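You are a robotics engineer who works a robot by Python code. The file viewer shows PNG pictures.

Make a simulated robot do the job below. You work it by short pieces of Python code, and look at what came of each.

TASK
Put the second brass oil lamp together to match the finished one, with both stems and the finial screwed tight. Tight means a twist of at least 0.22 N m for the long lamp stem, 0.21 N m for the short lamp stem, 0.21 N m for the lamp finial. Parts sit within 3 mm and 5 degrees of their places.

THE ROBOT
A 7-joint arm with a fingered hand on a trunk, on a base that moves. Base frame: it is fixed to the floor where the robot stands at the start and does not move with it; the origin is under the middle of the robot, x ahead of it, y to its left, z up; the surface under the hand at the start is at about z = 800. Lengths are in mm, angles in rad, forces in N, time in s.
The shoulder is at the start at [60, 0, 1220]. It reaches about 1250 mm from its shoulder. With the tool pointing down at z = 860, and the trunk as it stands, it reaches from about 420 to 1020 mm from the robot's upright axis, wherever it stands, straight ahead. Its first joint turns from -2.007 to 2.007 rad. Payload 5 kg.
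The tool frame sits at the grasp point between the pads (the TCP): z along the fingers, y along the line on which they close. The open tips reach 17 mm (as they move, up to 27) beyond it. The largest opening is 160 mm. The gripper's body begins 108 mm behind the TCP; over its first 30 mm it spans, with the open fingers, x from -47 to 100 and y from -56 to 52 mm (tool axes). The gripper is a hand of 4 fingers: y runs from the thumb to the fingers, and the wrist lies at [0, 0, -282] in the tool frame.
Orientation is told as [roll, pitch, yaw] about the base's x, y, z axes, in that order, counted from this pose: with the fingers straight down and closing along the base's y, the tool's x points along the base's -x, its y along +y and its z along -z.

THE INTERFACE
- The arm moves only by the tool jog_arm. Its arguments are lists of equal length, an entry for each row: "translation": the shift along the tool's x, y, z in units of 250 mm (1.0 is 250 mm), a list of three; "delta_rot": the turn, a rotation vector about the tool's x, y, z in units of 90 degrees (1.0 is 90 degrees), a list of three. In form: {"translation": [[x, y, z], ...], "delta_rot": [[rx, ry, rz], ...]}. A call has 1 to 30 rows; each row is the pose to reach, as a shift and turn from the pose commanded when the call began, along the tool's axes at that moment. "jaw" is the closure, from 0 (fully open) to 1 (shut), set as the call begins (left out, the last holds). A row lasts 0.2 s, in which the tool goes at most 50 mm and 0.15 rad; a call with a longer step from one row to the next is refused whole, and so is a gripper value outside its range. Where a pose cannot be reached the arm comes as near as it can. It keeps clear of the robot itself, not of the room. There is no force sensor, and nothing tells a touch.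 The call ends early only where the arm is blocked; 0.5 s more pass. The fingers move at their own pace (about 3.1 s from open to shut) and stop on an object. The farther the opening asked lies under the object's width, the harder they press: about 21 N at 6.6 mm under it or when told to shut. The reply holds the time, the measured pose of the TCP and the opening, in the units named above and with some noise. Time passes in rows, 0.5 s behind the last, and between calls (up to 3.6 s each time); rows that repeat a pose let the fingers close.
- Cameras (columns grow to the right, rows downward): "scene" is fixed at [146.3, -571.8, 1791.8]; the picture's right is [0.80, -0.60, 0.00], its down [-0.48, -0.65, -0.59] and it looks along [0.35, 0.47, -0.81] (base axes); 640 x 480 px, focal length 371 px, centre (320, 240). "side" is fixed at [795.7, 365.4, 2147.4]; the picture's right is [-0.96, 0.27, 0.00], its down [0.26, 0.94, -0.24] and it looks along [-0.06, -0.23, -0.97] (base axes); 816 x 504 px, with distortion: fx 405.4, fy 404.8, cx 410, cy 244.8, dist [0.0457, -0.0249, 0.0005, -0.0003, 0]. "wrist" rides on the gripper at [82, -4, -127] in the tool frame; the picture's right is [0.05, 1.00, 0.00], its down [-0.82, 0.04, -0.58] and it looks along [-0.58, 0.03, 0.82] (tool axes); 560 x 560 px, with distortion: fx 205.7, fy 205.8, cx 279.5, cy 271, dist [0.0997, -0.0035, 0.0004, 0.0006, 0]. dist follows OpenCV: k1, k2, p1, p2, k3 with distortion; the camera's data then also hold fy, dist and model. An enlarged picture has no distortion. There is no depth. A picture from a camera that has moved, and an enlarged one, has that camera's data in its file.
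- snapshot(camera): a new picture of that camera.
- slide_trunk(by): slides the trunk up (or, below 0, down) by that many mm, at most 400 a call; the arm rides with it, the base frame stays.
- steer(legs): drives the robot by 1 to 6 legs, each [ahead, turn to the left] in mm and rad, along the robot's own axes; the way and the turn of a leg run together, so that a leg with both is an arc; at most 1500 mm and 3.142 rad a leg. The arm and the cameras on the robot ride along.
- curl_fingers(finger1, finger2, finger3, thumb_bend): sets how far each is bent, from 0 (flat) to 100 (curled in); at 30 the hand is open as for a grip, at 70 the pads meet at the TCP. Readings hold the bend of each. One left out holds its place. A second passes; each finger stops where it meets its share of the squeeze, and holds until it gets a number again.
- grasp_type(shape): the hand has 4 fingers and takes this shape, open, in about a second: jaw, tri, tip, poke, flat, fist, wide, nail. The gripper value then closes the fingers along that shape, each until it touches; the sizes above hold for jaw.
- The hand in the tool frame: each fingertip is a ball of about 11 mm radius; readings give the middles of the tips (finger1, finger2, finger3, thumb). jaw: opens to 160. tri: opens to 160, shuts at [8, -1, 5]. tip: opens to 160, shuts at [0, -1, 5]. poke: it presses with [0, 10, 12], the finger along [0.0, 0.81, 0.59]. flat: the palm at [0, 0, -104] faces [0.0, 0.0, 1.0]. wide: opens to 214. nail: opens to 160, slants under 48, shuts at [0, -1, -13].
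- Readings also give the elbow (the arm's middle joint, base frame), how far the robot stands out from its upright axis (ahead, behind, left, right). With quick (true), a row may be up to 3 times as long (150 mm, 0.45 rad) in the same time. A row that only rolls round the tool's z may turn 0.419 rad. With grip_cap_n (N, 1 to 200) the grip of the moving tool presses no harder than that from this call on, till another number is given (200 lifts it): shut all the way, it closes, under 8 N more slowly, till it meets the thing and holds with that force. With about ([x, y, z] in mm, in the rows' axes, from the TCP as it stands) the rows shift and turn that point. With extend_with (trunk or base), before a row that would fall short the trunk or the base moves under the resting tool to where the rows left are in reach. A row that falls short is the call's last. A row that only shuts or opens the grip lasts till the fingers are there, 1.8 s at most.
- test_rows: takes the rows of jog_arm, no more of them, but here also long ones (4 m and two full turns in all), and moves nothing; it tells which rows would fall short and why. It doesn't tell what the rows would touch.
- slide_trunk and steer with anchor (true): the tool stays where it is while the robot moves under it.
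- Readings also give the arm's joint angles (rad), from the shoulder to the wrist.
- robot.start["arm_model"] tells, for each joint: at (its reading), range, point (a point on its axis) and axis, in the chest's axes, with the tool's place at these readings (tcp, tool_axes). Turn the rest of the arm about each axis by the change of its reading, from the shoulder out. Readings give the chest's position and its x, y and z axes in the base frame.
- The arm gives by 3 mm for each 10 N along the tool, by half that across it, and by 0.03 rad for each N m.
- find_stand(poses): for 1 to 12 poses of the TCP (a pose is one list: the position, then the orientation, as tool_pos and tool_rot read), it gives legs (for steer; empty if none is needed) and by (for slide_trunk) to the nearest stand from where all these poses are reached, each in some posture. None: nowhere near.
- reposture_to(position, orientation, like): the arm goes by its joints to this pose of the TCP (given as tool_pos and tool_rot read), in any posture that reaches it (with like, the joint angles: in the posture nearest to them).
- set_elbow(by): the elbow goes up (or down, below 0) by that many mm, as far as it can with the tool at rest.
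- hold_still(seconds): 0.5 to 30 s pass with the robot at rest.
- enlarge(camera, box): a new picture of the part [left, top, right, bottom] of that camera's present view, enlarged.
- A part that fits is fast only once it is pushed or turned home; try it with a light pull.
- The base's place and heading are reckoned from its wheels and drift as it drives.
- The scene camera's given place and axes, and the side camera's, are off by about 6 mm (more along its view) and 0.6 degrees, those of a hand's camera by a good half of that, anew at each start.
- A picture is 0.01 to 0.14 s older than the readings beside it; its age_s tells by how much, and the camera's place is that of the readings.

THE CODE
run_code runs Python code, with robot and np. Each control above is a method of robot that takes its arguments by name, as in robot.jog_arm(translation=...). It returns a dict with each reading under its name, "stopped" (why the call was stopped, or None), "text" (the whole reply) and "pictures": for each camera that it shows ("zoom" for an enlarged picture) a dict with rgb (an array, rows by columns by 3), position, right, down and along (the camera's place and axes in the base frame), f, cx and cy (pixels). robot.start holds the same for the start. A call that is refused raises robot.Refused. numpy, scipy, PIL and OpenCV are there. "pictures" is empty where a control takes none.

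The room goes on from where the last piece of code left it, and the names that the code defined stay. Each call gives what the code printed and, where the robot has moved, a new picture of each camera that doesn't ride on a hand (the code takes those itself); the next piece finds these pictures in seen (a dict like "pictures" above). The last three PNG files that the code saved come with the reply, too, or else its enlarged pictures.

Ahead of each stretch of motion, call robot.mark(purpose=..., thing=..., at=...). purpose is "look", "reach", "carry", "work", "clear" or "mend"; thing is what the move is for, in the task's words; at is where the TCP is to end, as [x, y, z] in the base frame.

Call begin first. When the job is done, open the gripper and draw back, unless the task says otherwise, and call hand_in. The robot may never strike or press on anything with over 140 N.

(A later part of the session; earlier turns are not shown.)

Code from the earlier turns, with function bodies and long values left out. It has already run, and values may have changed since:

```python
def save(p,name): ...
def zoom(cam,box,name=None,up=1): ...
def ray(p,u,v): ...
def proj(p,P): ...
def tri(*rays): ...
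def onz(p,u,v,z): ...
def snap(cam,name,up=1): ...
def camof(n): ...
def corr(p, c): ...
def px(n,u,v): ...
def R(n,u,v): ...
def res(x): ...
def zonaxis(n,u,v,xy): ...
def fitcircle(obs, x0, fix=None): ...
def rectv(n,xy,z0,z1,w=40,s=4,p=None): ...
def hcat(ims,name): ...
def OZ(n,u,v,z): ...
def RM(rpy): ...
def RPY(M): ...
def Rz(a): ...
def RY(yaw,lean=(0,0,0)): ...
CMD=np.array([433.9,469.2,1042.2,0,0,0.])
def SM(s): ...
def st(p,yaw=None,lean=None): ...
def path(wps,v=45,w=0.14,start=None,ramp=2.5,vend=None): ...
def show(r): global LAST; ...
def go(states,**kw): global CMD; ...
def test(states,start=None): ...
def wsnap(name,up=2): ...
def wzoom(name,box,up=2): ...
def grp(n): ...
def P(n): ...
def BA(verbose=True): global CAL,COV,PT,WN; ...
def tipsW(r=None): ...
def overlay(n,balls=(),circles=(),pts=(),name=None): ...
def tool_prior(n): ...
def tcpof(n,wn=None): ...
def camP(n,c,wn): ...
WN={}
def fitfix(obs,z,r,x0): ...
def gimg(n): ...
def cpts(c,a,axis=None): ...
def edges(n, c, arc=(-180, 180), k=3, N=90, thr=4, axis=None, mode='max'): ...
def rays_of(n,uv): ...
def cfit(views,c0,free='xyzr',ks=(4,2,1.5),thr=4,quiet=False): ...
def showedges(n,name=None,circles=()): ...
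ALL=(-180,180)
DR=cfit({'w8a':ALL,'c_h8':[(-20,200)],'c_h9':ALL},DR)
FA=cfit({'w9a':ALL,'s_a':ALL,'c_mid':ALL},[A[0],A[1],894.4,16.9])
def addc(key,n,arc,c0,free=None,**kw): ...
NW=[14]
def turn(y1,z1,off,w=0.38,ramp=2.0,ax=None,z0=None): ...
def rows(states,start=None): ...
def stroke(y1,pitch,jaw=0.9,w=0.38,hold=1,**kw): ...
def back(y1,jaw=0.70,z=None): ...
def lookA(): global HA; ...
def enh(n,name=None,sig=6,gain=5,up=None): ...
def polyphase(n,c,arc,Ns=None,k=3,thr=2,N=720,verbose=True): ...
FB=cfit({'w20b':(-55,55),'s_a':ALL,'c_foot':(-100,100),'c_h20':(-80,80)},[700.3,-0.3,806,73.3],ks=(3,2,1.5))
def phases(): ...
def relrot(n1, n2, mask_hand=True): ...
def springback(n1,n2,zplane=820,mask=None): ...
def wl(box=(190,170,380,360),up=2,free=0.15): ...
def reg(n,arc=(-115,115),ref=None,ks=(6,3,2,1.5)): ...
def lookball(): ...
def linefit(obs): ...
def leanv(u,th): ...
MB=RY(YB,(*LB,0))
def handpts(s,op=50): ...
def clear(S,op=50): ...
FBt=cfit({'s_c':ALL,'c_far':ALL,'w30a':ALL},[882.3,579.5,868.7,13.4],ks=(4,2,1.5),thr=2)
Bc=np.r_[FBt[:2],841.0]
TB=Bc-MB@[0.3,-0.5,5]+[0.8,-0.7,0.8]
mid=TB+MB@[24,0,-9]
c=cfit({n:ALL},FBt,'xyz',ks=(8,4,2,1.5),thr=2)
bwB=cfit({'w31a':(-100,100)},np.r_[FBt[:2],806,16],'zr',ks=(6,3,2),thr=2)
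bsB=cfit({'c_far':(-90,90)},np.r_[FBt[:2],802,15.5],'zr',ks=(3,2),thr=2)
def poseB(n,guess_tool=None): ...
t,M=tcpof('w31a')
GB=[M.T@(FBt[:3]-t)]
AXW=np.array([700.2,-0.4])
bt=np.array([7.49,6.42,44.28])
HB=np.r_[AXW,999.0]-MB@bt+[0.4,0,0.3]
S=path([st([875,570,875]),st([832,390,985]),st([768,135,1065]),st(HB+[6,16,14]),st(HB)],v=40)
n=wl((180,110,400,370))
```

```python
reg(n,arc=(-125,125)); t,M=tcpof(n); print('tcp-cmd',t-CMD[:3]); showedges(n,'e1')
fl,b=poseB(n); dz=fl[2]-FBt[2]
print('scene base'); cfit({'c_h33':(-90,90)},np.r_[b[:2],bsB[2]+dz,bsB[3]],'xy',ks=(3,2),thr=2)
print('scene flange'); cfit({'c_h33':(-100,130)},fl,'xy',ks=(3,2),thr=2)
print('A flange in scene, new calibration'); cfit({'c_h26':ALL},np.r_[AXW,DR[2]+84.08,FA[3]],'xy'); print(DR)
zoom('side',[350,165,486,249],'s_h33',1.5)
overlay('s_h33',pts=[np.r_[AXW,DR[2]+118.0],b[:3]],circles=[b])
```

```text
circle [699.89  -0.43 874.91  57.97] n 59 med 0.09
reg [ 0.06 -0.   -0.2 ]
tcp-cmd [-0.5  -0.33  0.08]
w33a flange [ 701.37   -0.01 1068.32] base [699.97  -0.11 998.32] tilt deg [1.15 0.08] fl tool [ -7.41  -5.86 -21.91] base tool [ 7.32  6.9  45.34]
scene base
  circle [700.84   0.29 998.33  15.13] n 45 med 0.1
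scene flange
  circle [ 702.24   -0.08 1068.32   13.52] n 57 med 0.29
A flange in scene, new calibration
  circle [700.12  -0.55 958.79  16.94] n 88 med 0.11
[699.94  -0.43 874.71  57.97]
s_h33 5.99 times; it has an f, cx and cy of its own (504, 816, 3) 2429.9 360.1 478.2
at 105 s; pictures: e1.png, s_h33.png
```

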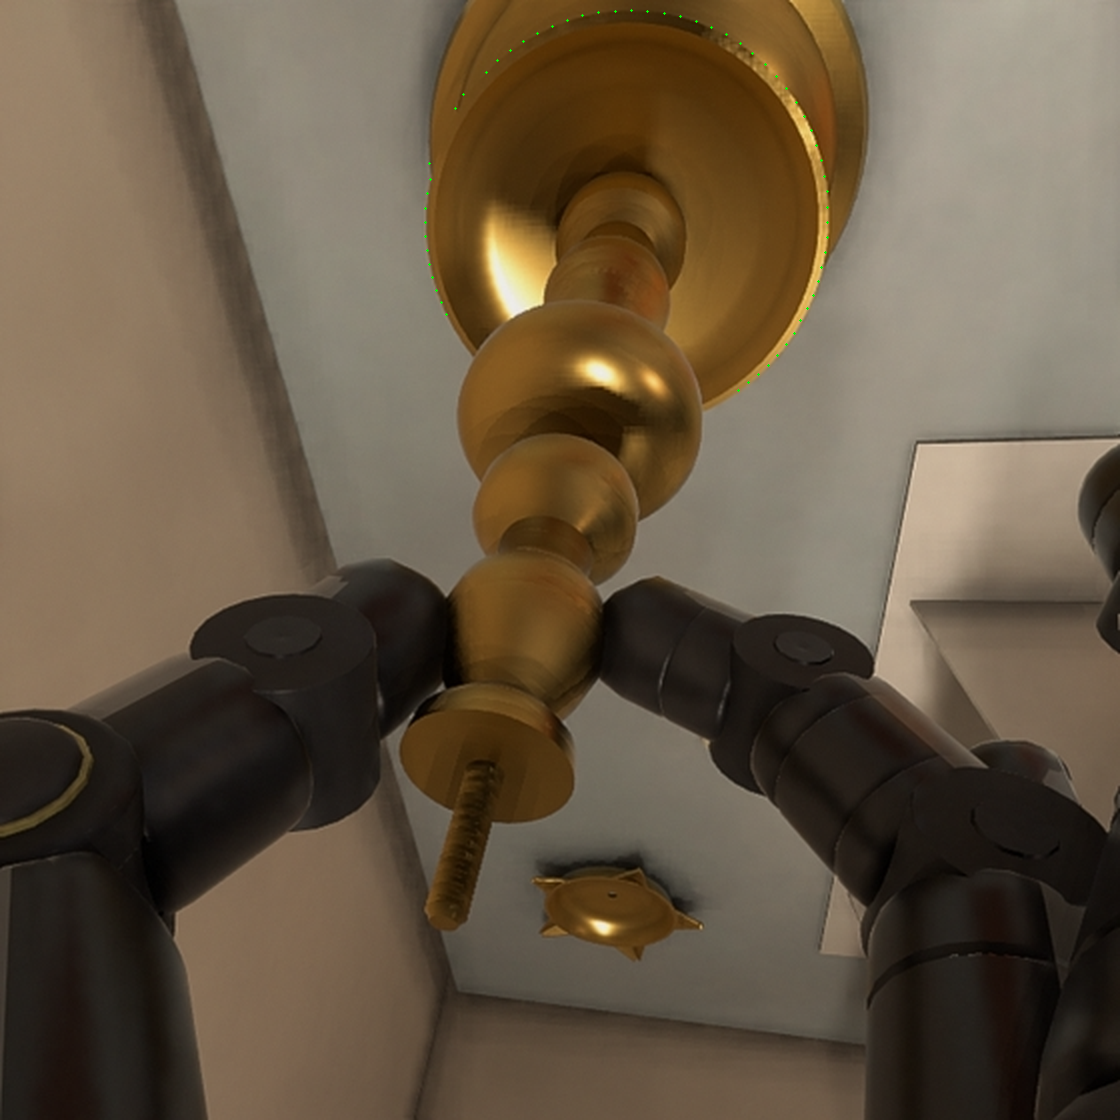

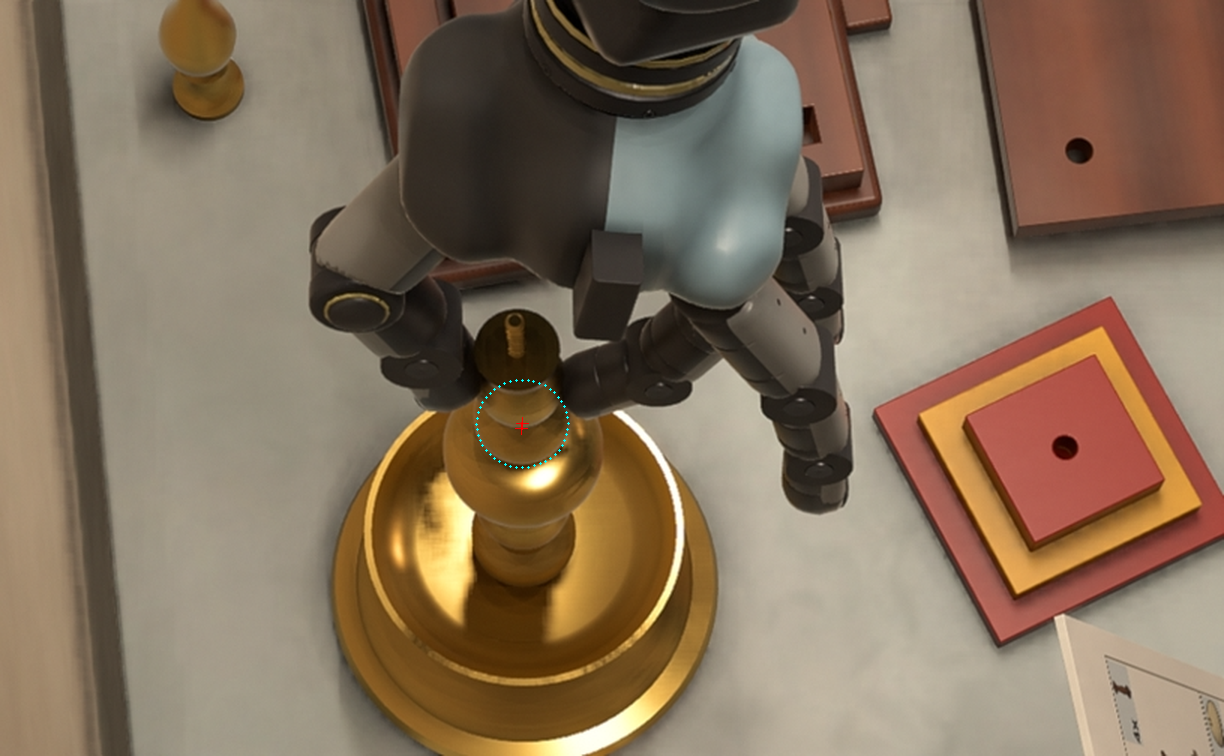

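```python
p0=CMD[:3].copy()+[-0.1,-0.2,0]
robot.mark(purpose='carry',thing='short lamp stem',at=(p0-[0,0,11]).tolist())
r=go([st(p0-[0,0,d]) for d in [1.5,4,6.5,8.5,10,11]])
def lookB(arc=(-125,125),box=(180,110,400,370)):
    global HBv
    n=wl(box,2,free=0.05); reg(n,arc=arc); t,M=tcpof(n); print('tcp-cmd',t-CMD[:3]); fl,b=poseB(n); HBv=fl[2]; return n
n=lookB()
```

```text
t 106.8 pos [698.7, -1.0, 1033.3] rot [-0.165, -0.206, 1.317] err [-0.36  0.91 -0.32] [4.7 1.6 0.5] w 26.9 stop None
  tips [[30.1, 96.1, 3.7], [0.2, 22.0, 6.0], [-30.1, 94.7, 4.3], [-0.1, -23.5, 3.3]] bend [26.0, 65.0, 27.0, 63.0]
  q [0.541, 0.541, 0.576, 2.014, -0.267, 0.464, -2.707] elbow [316.7, -129.1, 1626.9] chest [1.5, 0.0, 1219.7]
w34a 2.25 times; it has an f, cx and cy of its own (560, 560, 3) 461.8 258.3 342.8
  circle [701.45   0.48 868.73  57.97] n 57 med 0.32
reg [-1.51 -0.91  5.98]
tcp-cmd [-2.18 -1.04  5.2 ]
w34a flange [ 698.44   -1.08 1062.58] base [698.23  -1.1  992.58] tilt deg [0.18 0.02] fl tool [ -7.    -4.8  -22.33] base tool [ 7.34  6.72 45.22]
at 107 s; pictures: scene, side, w34a.png
```

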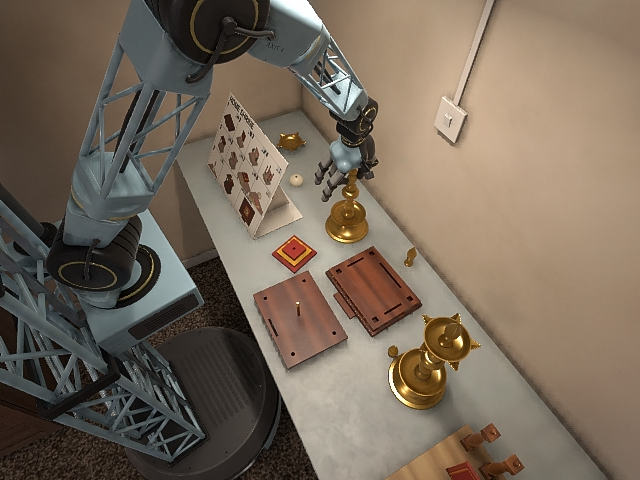

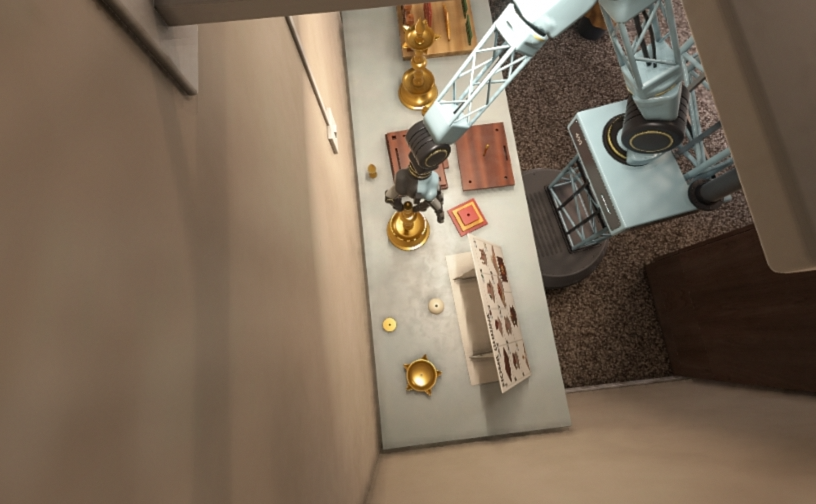

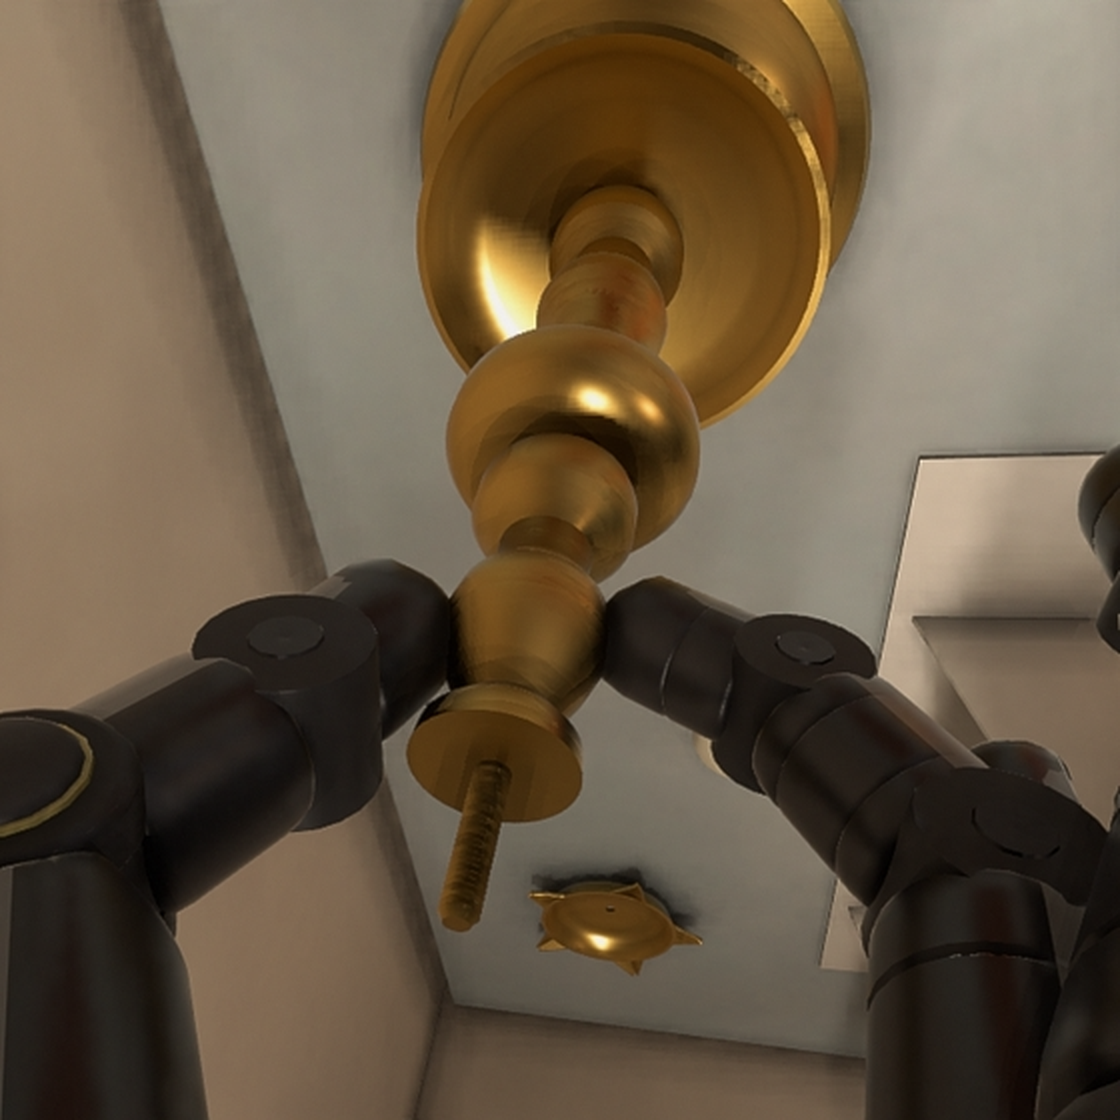

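```python
def cscore(n,c,arc,k=1.5):
    uv=edges(n,c,arc,k=k,thr=3)
    if len(uv)<8: return 9
    o,D=rays_of(n,uv); e=np.abs(np.linalg.norm((o+D*((c[2]-o[2])/D[:,2])[:,None])[:,:2]-c[:2],axis=1)-c[3])
    arcs=arc if isinstance(arc,list) else [arc]; tot=sum((b-a)/4 for a,b in arcs)
    return 1-np.sum(np.exp(-(e/0.15)**2))/tot
def reg(n,arc=(-115,115),ref=None,ks=None):
    ref=DR if ref is None else ref
    g=grp(n); WN[g]=np.zeros(6); best=None
    for d in [(0,0),(1,0),(-1,0),(0,1),(0,-1),(1.3,1.3),(-1.3,1.3),(1.3,-1.3),(-1.3,-1.3)]:
        c=cfit({n:arc},ref+np.r_[d,0,0],'xy',ks=(1.5,),quiet=True); c=cfit({n:arc},c,'xyz',ks=(1.5,1.2),quiet=True)
        sc=cscore(n,c,arc)+0.01*np.sum((c[:3]-ref[:3])**2)
        if best is None or sc<best[0]: best=(sc,c)
    c=best[1]; WN[g][:3]=ref[:3]-c[:3]; print('reg',WN[g][:3],'score',round(best[0],2)); return c
reg(n,arc=(-125,125)); t,M=tcpof(n); print('tcp-cmd',t-CMD[:3]); fl,b=poseB(n)
zoom('side',[350,165,486,249],'s_h34',1.5); zoom('scene',[310,130,417,210],'c_h34',1.5)
cfit({'s_h34':ALL,'c_h34':(-100,130)},fl,'xyz',ks=(3,2),thr=2)
```

```text
reg [0.47 0.08 0.58] score 0.26
tcp-cmd [-0.2  -0.05 -0.2 ]
w34a flange [ 700.42   -0.09 1057.18] base [700.2   -0.11 987.18] tilt deg [0.18 0.02] fl tool [ -7.    -4.8  -22.33] base tool [ 7.34  6.72 45.22]
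s_h34 5.99 times; it has an f, cx and cy of its own (504, 816, 3) 2429.9 360.1 478.2
c_h34 5.98 times; it has an f, cx and cy of its own (480, 640, 3) 2219.1 59.8 658.7
  circle [ 700.29   -0.61 1057.95   13.52] n 146 med 0.25
at 107 s; pictures: s_h34.png, c_h34.png
```

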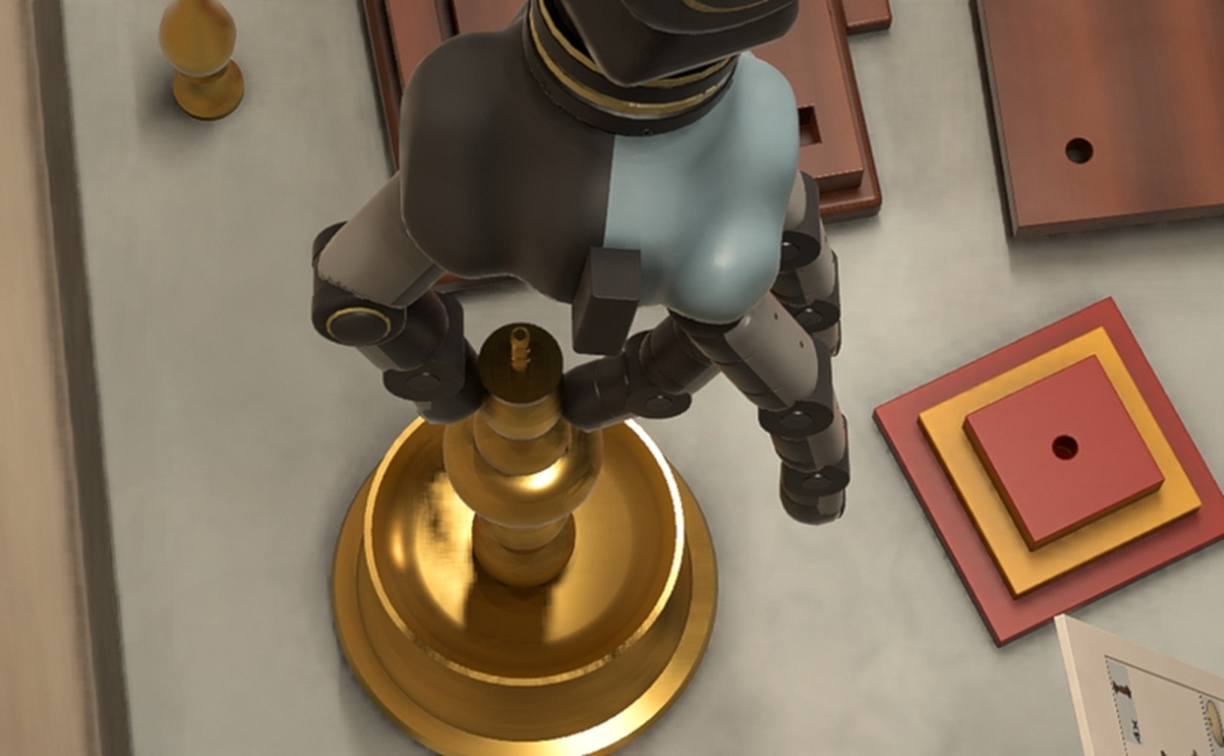

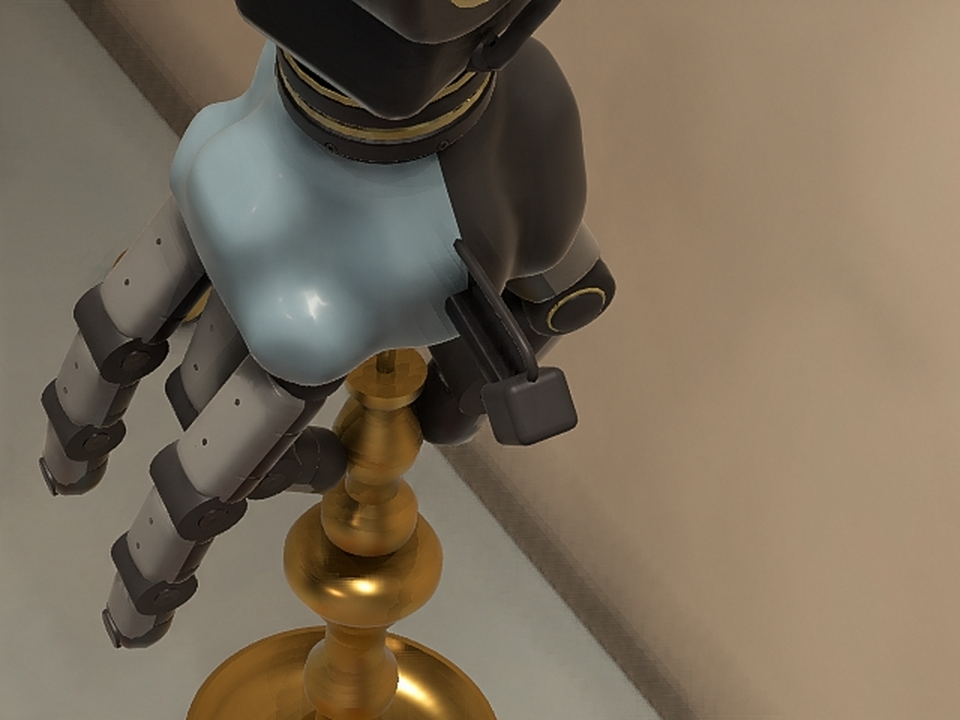

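```python
THING='short lamp stem'; AX=np.array([700.6,-0.2]); OFF=[0.5,0.0]
o=RY(1.45)@np.r_[OFF,0]; goal=np.array([AX[0]-o[0],AX[1]-o[1],1033.5,1.45,0,0])
robot.mark(purpose='work',thing=THING,at=goal[:3].tolist())
r=go([CMD.copy()]+path([goal],w=0.11),jaw=0.72)
def lookB(box=(180,110,390,370)):
    global HBv
    n=wl(box,2,free=0.05); reg(n,arc=(-120,120)); t,M=tcpof(n)
    fl=cfit({n:ALL},np.r_[AXW,HBv,FBt[3]],'xyz',ks=(8,4,2,1.5),thr=2,quiet=True); HBv=fl[2]
    print(n,'tcp-cmd',t-CMD[:3],'flange',fl[:3],'in tool',M.T@(fl[:3]-t)); return n
HBv=1057.5; n=lookB()
```

```text
t 109.5 pos [700.1, 0.1, 1032.5] rot [0.002, -0.001, 1.45] err [-0.56 -0.2  -1.  ] [1.2 1.9 0. ] w 43.5 stop None
  tips [[29.8, 124.2, -15.0], [-0.2, 33.6, 6.8], [-29.5, 124.8, -14.8], [0.0, -35.6, 3.9]] bend [1.0, 59.0, 1.0, 59.0]
  q [0.386, 0.6, 0.501, 1.852, -0.389, 0.789, -2.7] elbow [359.4, -98.4, 1611.5] chest [1.3, -0.4, 1219.7]
w35a 2.24 times; it has an f, cx and cy of its own (560, 560, 3) 461.5 268.6 342.7
reg [-0.03 -0.43  0.66] score 0.23
w35a tcp-cmd [-0.9  -1.72 -0.53] flange [ 699.95    0.09 1056.84] in tool [ -1.57   0.02 -23.87]
at 110 s; pictures: scene, side, w35a.png
```

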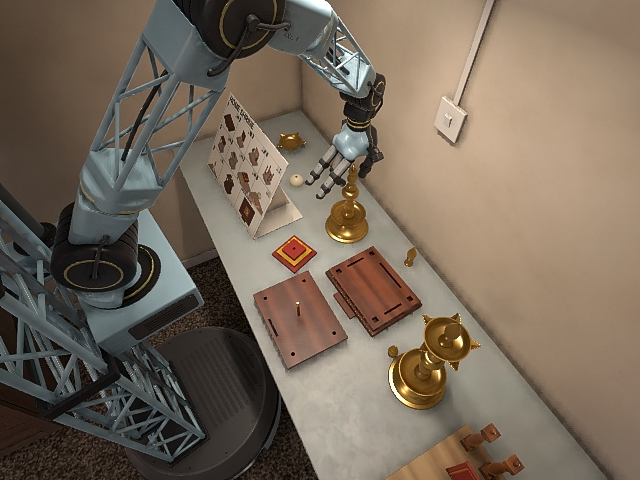

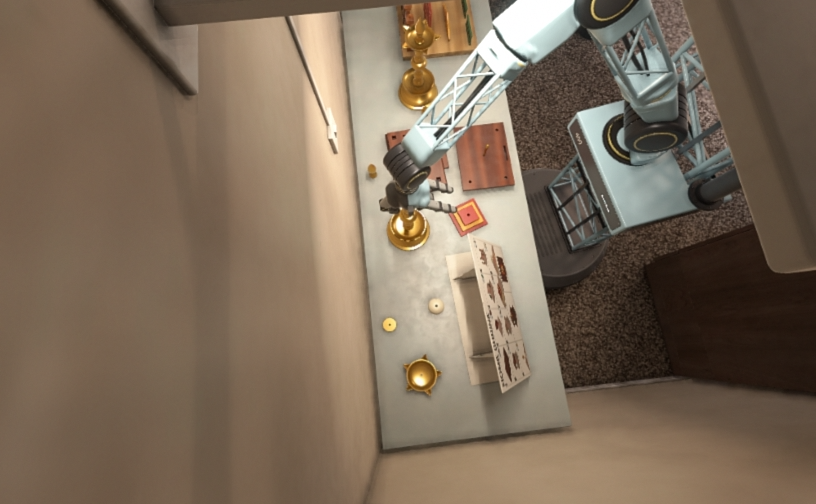

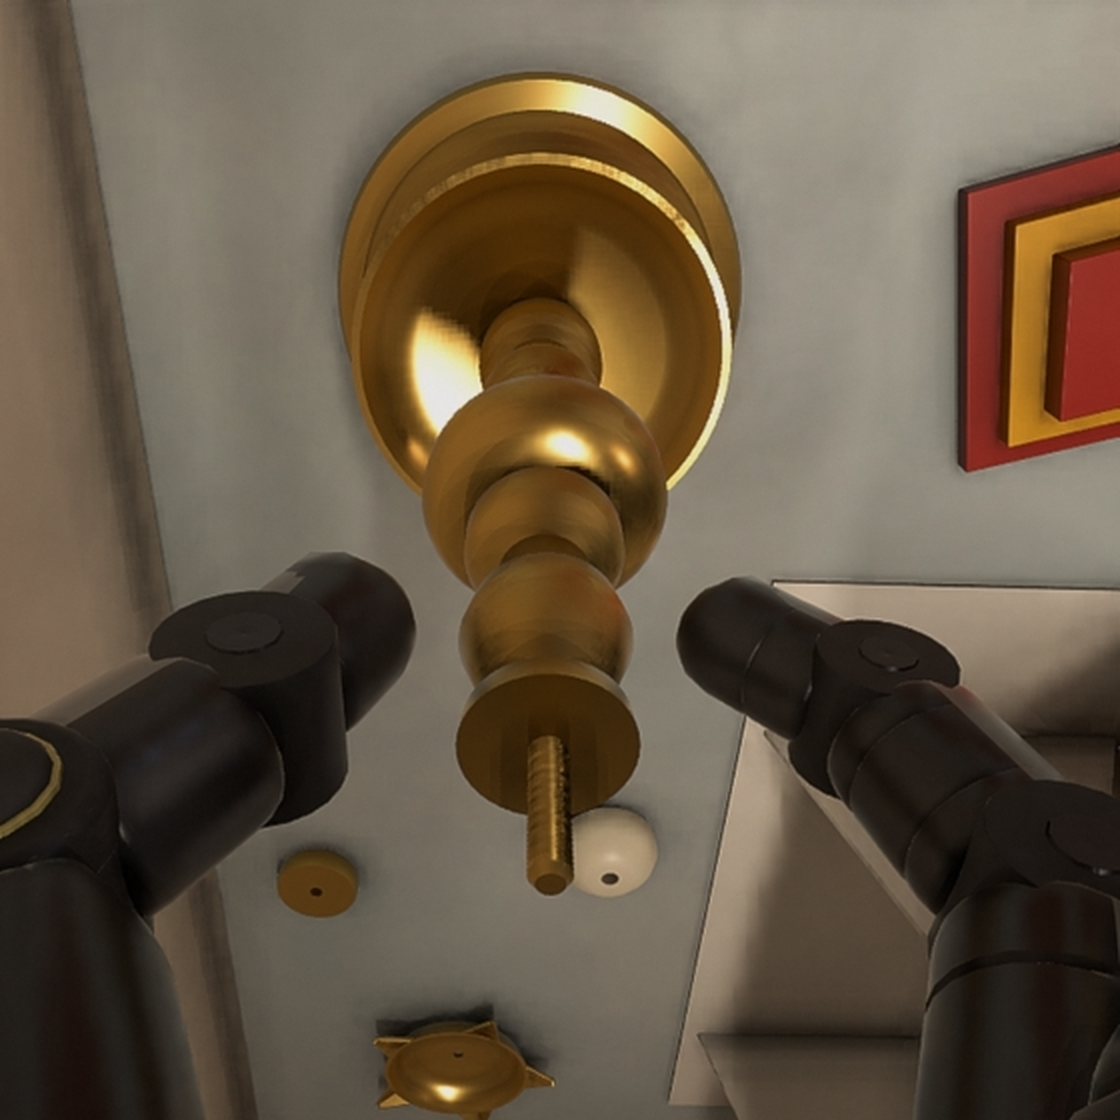

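```python
AX=np.array([700.7,0.2]); OFF=[0.2,0.0]
h=HBv; stroke(-4.85,1.25,jaw=0.92); n=lookB(); print('drop',h-HBv)
zoom('scene',[300,170,407,250],'c_h36',1.5); c=cfit({'c_h36':(-70,70)},np.r_[FB[:2],FB[2]+0.8,FB[3]],'xy'); polyphase('c_h36',c,(-70,70),k=2)
```

```text
t 114.6 pos [700.2, -0.6, 1031.3] rot [0.003, 0.001, 1.427] err [-0.53 -1.   -0.95] [-0.6  3.1 -6.2] w 24.5 stop None
  tips [[29.8, 97.9, 4.0], [0.3, 21.9, 5.9], [-30.3, 95.5, 4.4], [-0.6, -24.3, 4.4]] bend [24.0, 65.0, 27.0, 64.0]
  q [-0.707, 0.798, -0.99, 1.85, 0.813, 0.965, 2.632] elbow [369.2, 216.6, 1550.1] chest [1.4, -0.1, 1219.2]
w36a 2.24 times; it has an f, cx and cy of its own (560, 560, 3) 461.5 268.6 342.7
reg [0.35 0.24 0.28] score 0.17
w36a tcp-cmd [-0.54 -1.18 -1.02] flange [ 700.19    0.   1055.84] in tool [ -0.74   0.18 -24.61]
drop 0.9999210832527297
c_h36 5.98 times; it has an f, cx and cy of its own (480, 640, 3) 2219.1 119.6 419.4
  circle [700.05  -0.44 804.58  73.98] n 35 med 0.05
c_h36 [(40, 0.026, 4.36, 0.064), (64, 0.019, 5.35, 0.058)] 280
at 115 s; pictures: scene, side, w36a.png, c_h36.png
```

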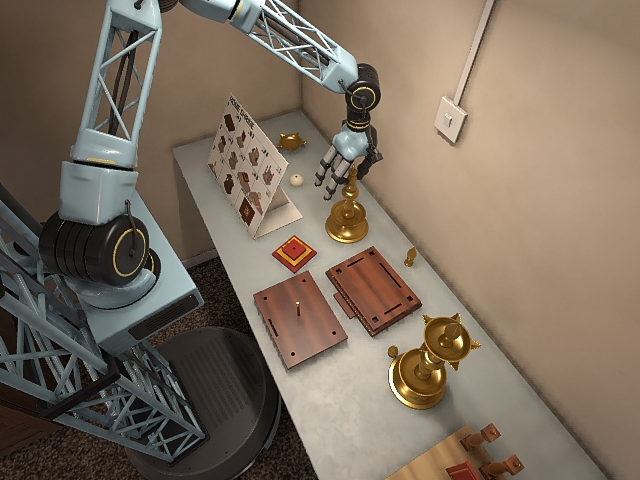

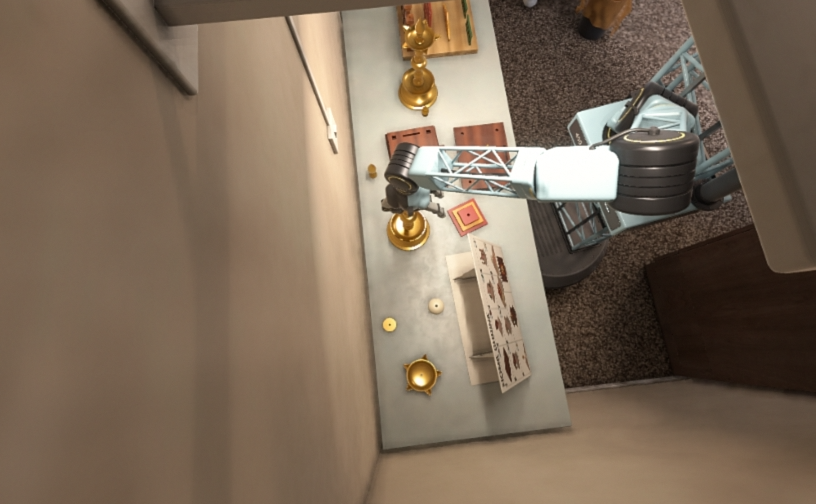

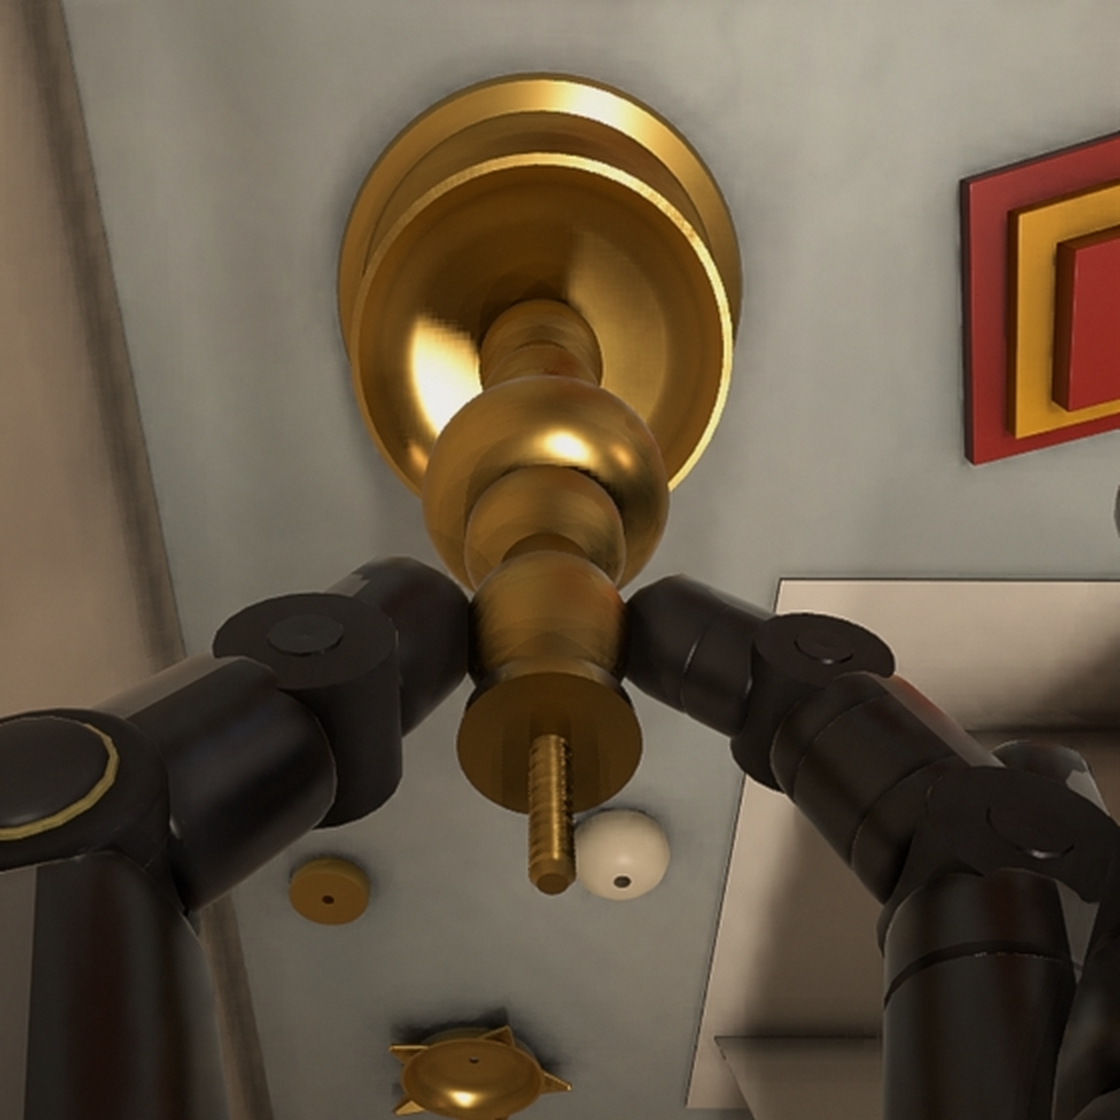

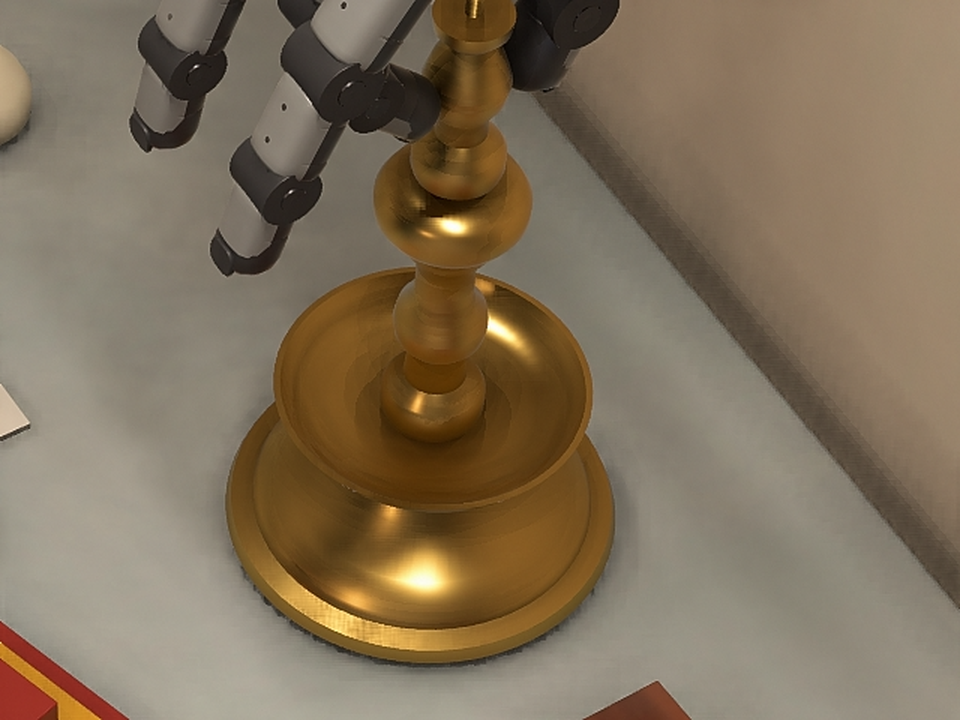

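```python
AX=np.array([700.7,0.4])
h=HBv; back(1.45,jaw=0.72); stroke(-4.85,1.25,jaw=0.92); n=lookB(); print('drop',h-HBv)
if h-HBv>0.9:
    h=HBv; back(1.45,jaw=0.72); stroke(-4.85,1.25,jaw=0.92,w=0.33); n=lookB(); print('drop',h-HBv)
```

```text
t 120.0 pos [701.9, 1.0, 1031.3] rot [0.003, 0.0, 1.453] err [ 1.18  0.4  -0.95] [0.4 3.  3. ] w 47.1 stop None
  tips [[30.2, 125.0, -15.4], [0.4, 33.3, 6.5], [-30.7, 125.1, -14.8], [-0.4, -36.2, 4.8]] bend [1.0, 59.0, 2.0, 58.0]
  q [0.401, 0.607, 0.529, 1.85, -0.415, 0.798, -2.681] elbow [359.9, -103.2, 1607.3] chest [1.3, 0.0, 1219.2]
t 125.3 pos [699.7, 0.7, 1029.4] rot [0.0, -0.002, 1.431] err [-1.03  0.1  -1.59] [ 2.  -0.3 -2.2] w 25.9 stop None
  tips [[29.9, 94.6, 4.1], [0.3, 22.1, 6.7], [-29.6, 94.9, 4.1], [0.4, -24.5, 3.2]] bend [26.0, 65.0, 26.0, 63.0]
  q [-0.703, 0.792, -0.979, 1.854, 0.81, 0.956, 2.632] elbow [366.9, 212.5, 1553.9] chest [1.3, -0.3, 1219.5]
w37a 2.24 times; it has an f, cx and cy of its own (560, 560, 3) 461.5 268.6 342.7
reg [ 0.27 -0.5   0.11] score 0.11
w37a tcp-cmd [-0.81 -0.94 -0.05] flange [ 700.02    0.13 1054.48] in tool [ -0.52  -0.08 -23.54]
drop 1.3569071367976449
t 130.6 pos [699.9, 1.2, 1029.5] rot [0.006, 0.0, 1.456] err [-0.82  0.6  -1.49] [0.7 6.  6. ] w 44.9 stop None
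  tips [[30.0, 124.5, -14.7], [-0.4, 33.3, 5.7], [-30.2, 125.5, -15.1], [0.5, -35.8, 3.2]] bend [1.0, 59.0, 1.0, 59.0]
  q [0.401, 0.611, 0.529, 1.85, -0.415, 0.798, -2.683] elbow [358.9, -103.0, 1609.4] chest [1.5, -0.2, 1219.4]
t 136.0 pos [700.2, 1.3, 1028.8] rot [0.0, -0.004, 1.432] err [-0.53  0.7  -0.94] [ 4.  -0.6 -1.2] w 25.4 stop None
  tips [[31.0, 94.0, 4.0], [0.3, 21.3, 6.8], [-29.8, 100.3, 3.4], [0.2, -23.2, 4.7]] bend [27.0, 65.0, 22.0, 64.0]
  q [-0.7, 0.792, -0.977, 1.855, 0.813, 0.955, 2.628] elbow [366.4, 212.7, 1553.0] chest [0.1, -0.1, 1219.9]
w38a 2.24 times; it has an f, cx and cy of its own (560, 560, 3) 461.5 268.6 342.7
reg [-0.33 -0.18  0.35] score 0.16
w38a tcp-cmd [-0.51 -0.79 -0.88] flange [ 700.13    0.05 1053.24] in tool [ -0.31   0.11 -24.38]
drop 1.2359654715185115
at 136 s; pictures: scene, side, w37a.png, w38a.png
```

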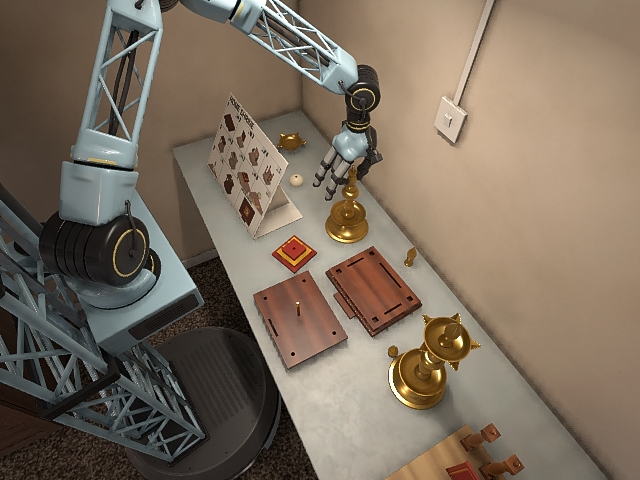

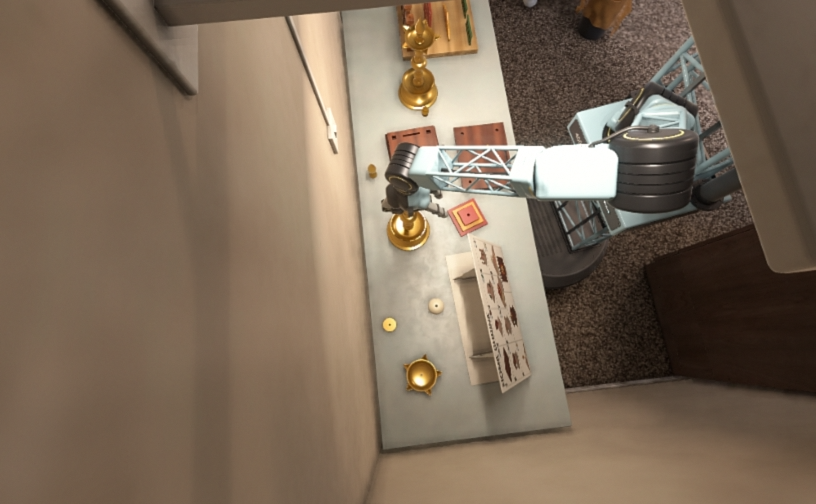

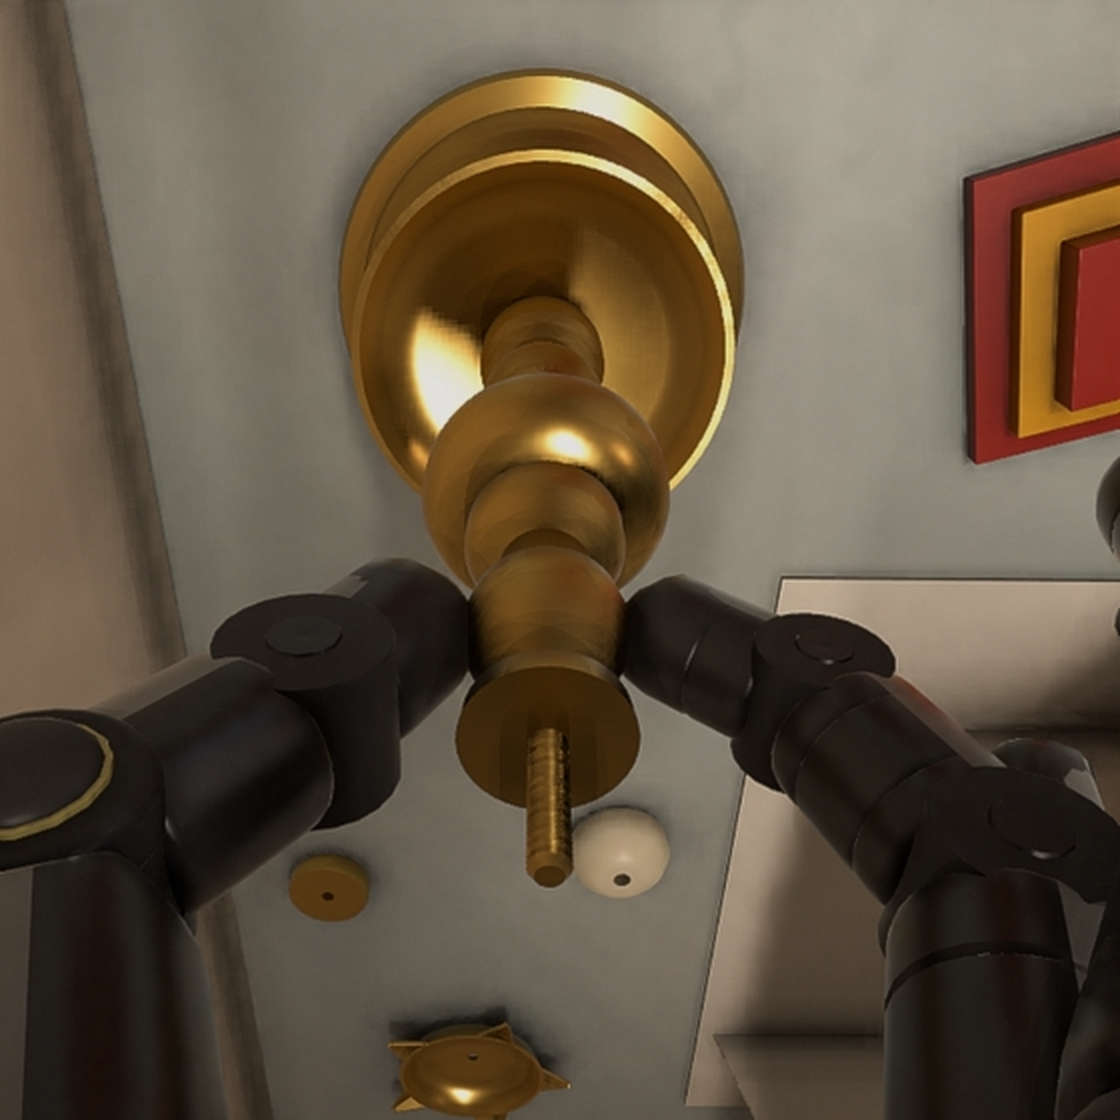

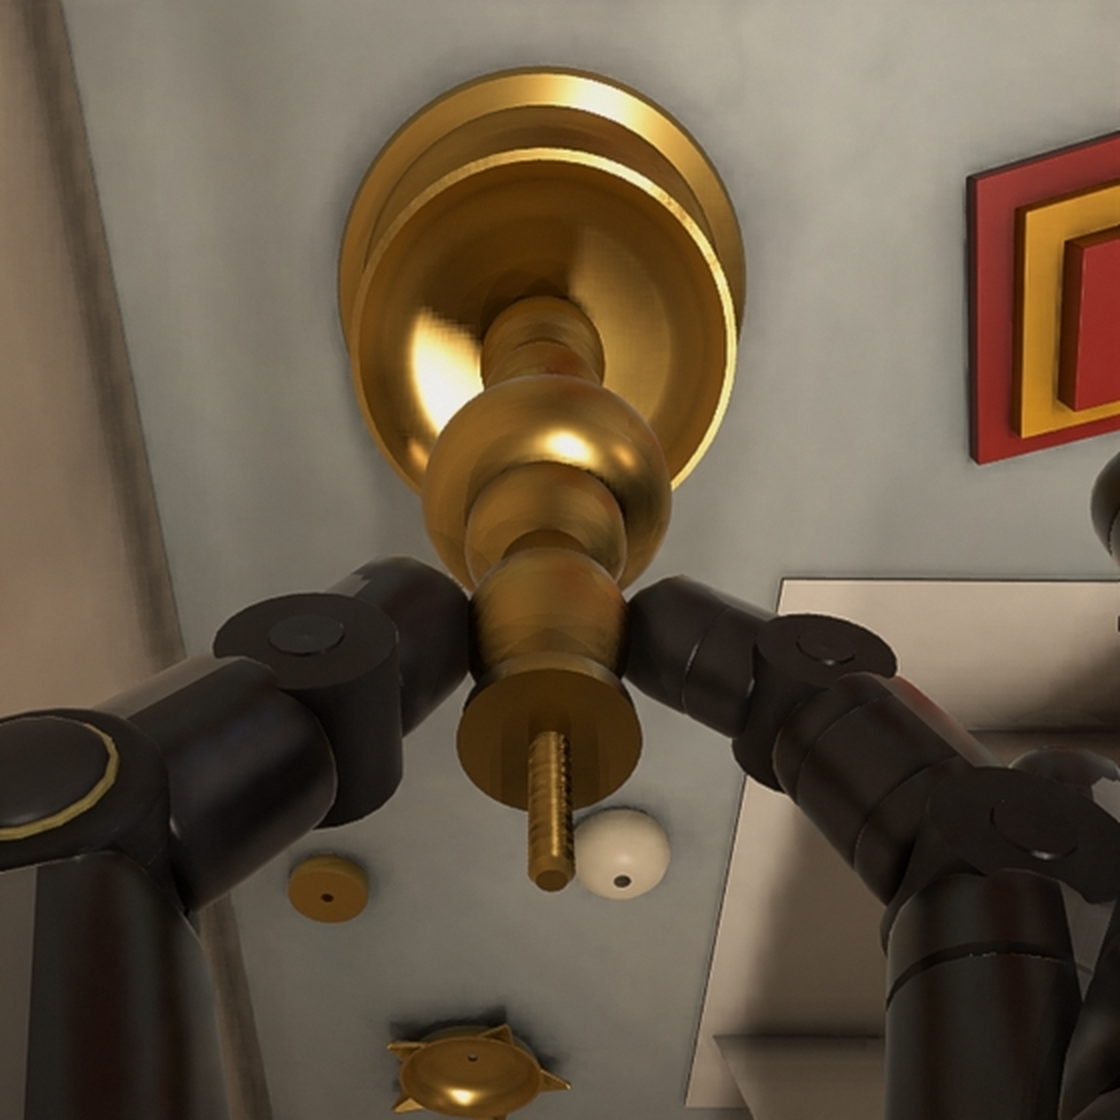

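```python
FB2=np.r_[700.1,-0.44,FB[2]+0.8,FB[3]]
def phasesB(Ns=None):
    g='w%d'%(NW[0]-1)
    wzoom(g+'b',[232,105,326,199],1.5); wzoom(g+'c',[235,250,329,344],1.5)
    c=cfit({g+'b':(-55,55)},FB2,'xy',ks=(2,1.5),quiet=True); f=polyphase(g+'b',c,(-55,55),Ns=[64],k=2,verbose=False)
    t,M=tcpof(g+'c'); c2=cfit({g+'c':[(-160,160)]},np.r_[AXW,HBv,FBt[3]],'xyz',thr=2,quiet=True); s=polyphase(g+'c',c2,[(-160,160)],Ns=Ns,k=3,verbose=False)
    yw=np.degrees(RPY(M)[2])
    print('  foot',c[:2],f,'stem',s,'rel. hand',round((s[2]-yw)%(360/s[0]),2),'yaw',round(yw,2),'z',c2[2])
back(1.45,jaw=0.72); n=lookB(); phasesB(); h=HBv
stroke(-0.95,1.25,jaw=0.92,w=0.26); n=lookB(); phasesB(); print('drop',h-HBv,'of',1.25*2.4/6.283)
```

```text
t 141.4 pos [699.6, 0.0, 1030.0] rot [-0.001, -0.001, 1.459] err [-1.12 -0.6   0.26] [ 0.9 -1.1  9. ] w 45.5 stop None
  tips [[30.1, 122.4, -12.9], [-0.1, 33.5, 6.1], [-30.2, 124.7, -15.1], [0.0, -36.2, 3.2]] bend [2.0, 59.0, 2.0, 58.0]
  q [0.405, 0.613, 0.532, 1.854, -0.424, 0.789, -2.677] elbow [359.3, -105.1, 1608.8] chest [0.3, 0.4, 1221.0]
w39a 2.24 times; it has an f, cx and cy of its own (560, 560, 3) 461.5 268.6 342.7
reg [0.51 0.2  0.1 ] score 0.23
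w39a tcp-cmd [-0.19 -1.04 -0.19] flange [ 700.01   -0.07 1053.1 ] in tool [ -0.33   0.51 -23.56]
w39b 6.06 times; it has an f, cx and cy of its own (560, 560, 3) 1246.0 282.9 970.0
w39c 6.00 times; it has an f, cx and cy of its own (560, 560, 3) 1233.5 265.4 126.9
  foot [700.14  -0.45] (64, 0.035, 5.06, 0.018) stem (40, 0.016, 3.96, 0.009) rel. hand 1.34 yaw 83.62 z 1053.3008547408429
t 144.8 pos [700.1, -0.2, 1028.5] rot [0.004, -0.001, -0.954] err [-0.72 -0.44 -0.76] [ 1.5 -3.8 -4. ] w 24.7 stop None
  tips [[29.7, 95.5, 3.7], [0.3, 21.8, 5.3], [-29.9, 94.1, 4.0], [0.4, -24.0, 3.7]] bend [27.0, 65.0, 27.0, 64.0]
  q [-0.045, 0.552, -0.058, 1.857, 0.047, 0.731, -0.656] elbow [357.6, 9.0, 1619.8] chest [0.6, 0.5, 1220.6]
w40a 2.24 times; it has an f, cx and cy of its own (560, 560, 3) 461.5 268.6 342.7
reg [ 0.46 -0.05 -0.26] score 0.15
w40a tcp-cmd [-0.69 -0.86 -0.87] flange [ 700.31   -0.78 1053.04] in tool [ -0.26   0.14 -24.65]
w40b 6.06 times; it has an f, cx and cy of its own (560, 560, 3) 1246.0 282.9 970.0
w40c 6.00 times; it has an f, cx and cy of its own (560, 560, 3) 1233.5 265.4 126.9
  foot [700.09  -0.59] (64, 0.034, 5.08, 0.021) stem (40, 0.015, 2.27, 0.016) rel. hand 2.91 yaw -54.64 z 1053.0035493835699
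drop 0.061496185502846856 of 0.4774789113480821
at 145 s; pictures: scene, side, w40a.png, w40b.png, w40c.png
```

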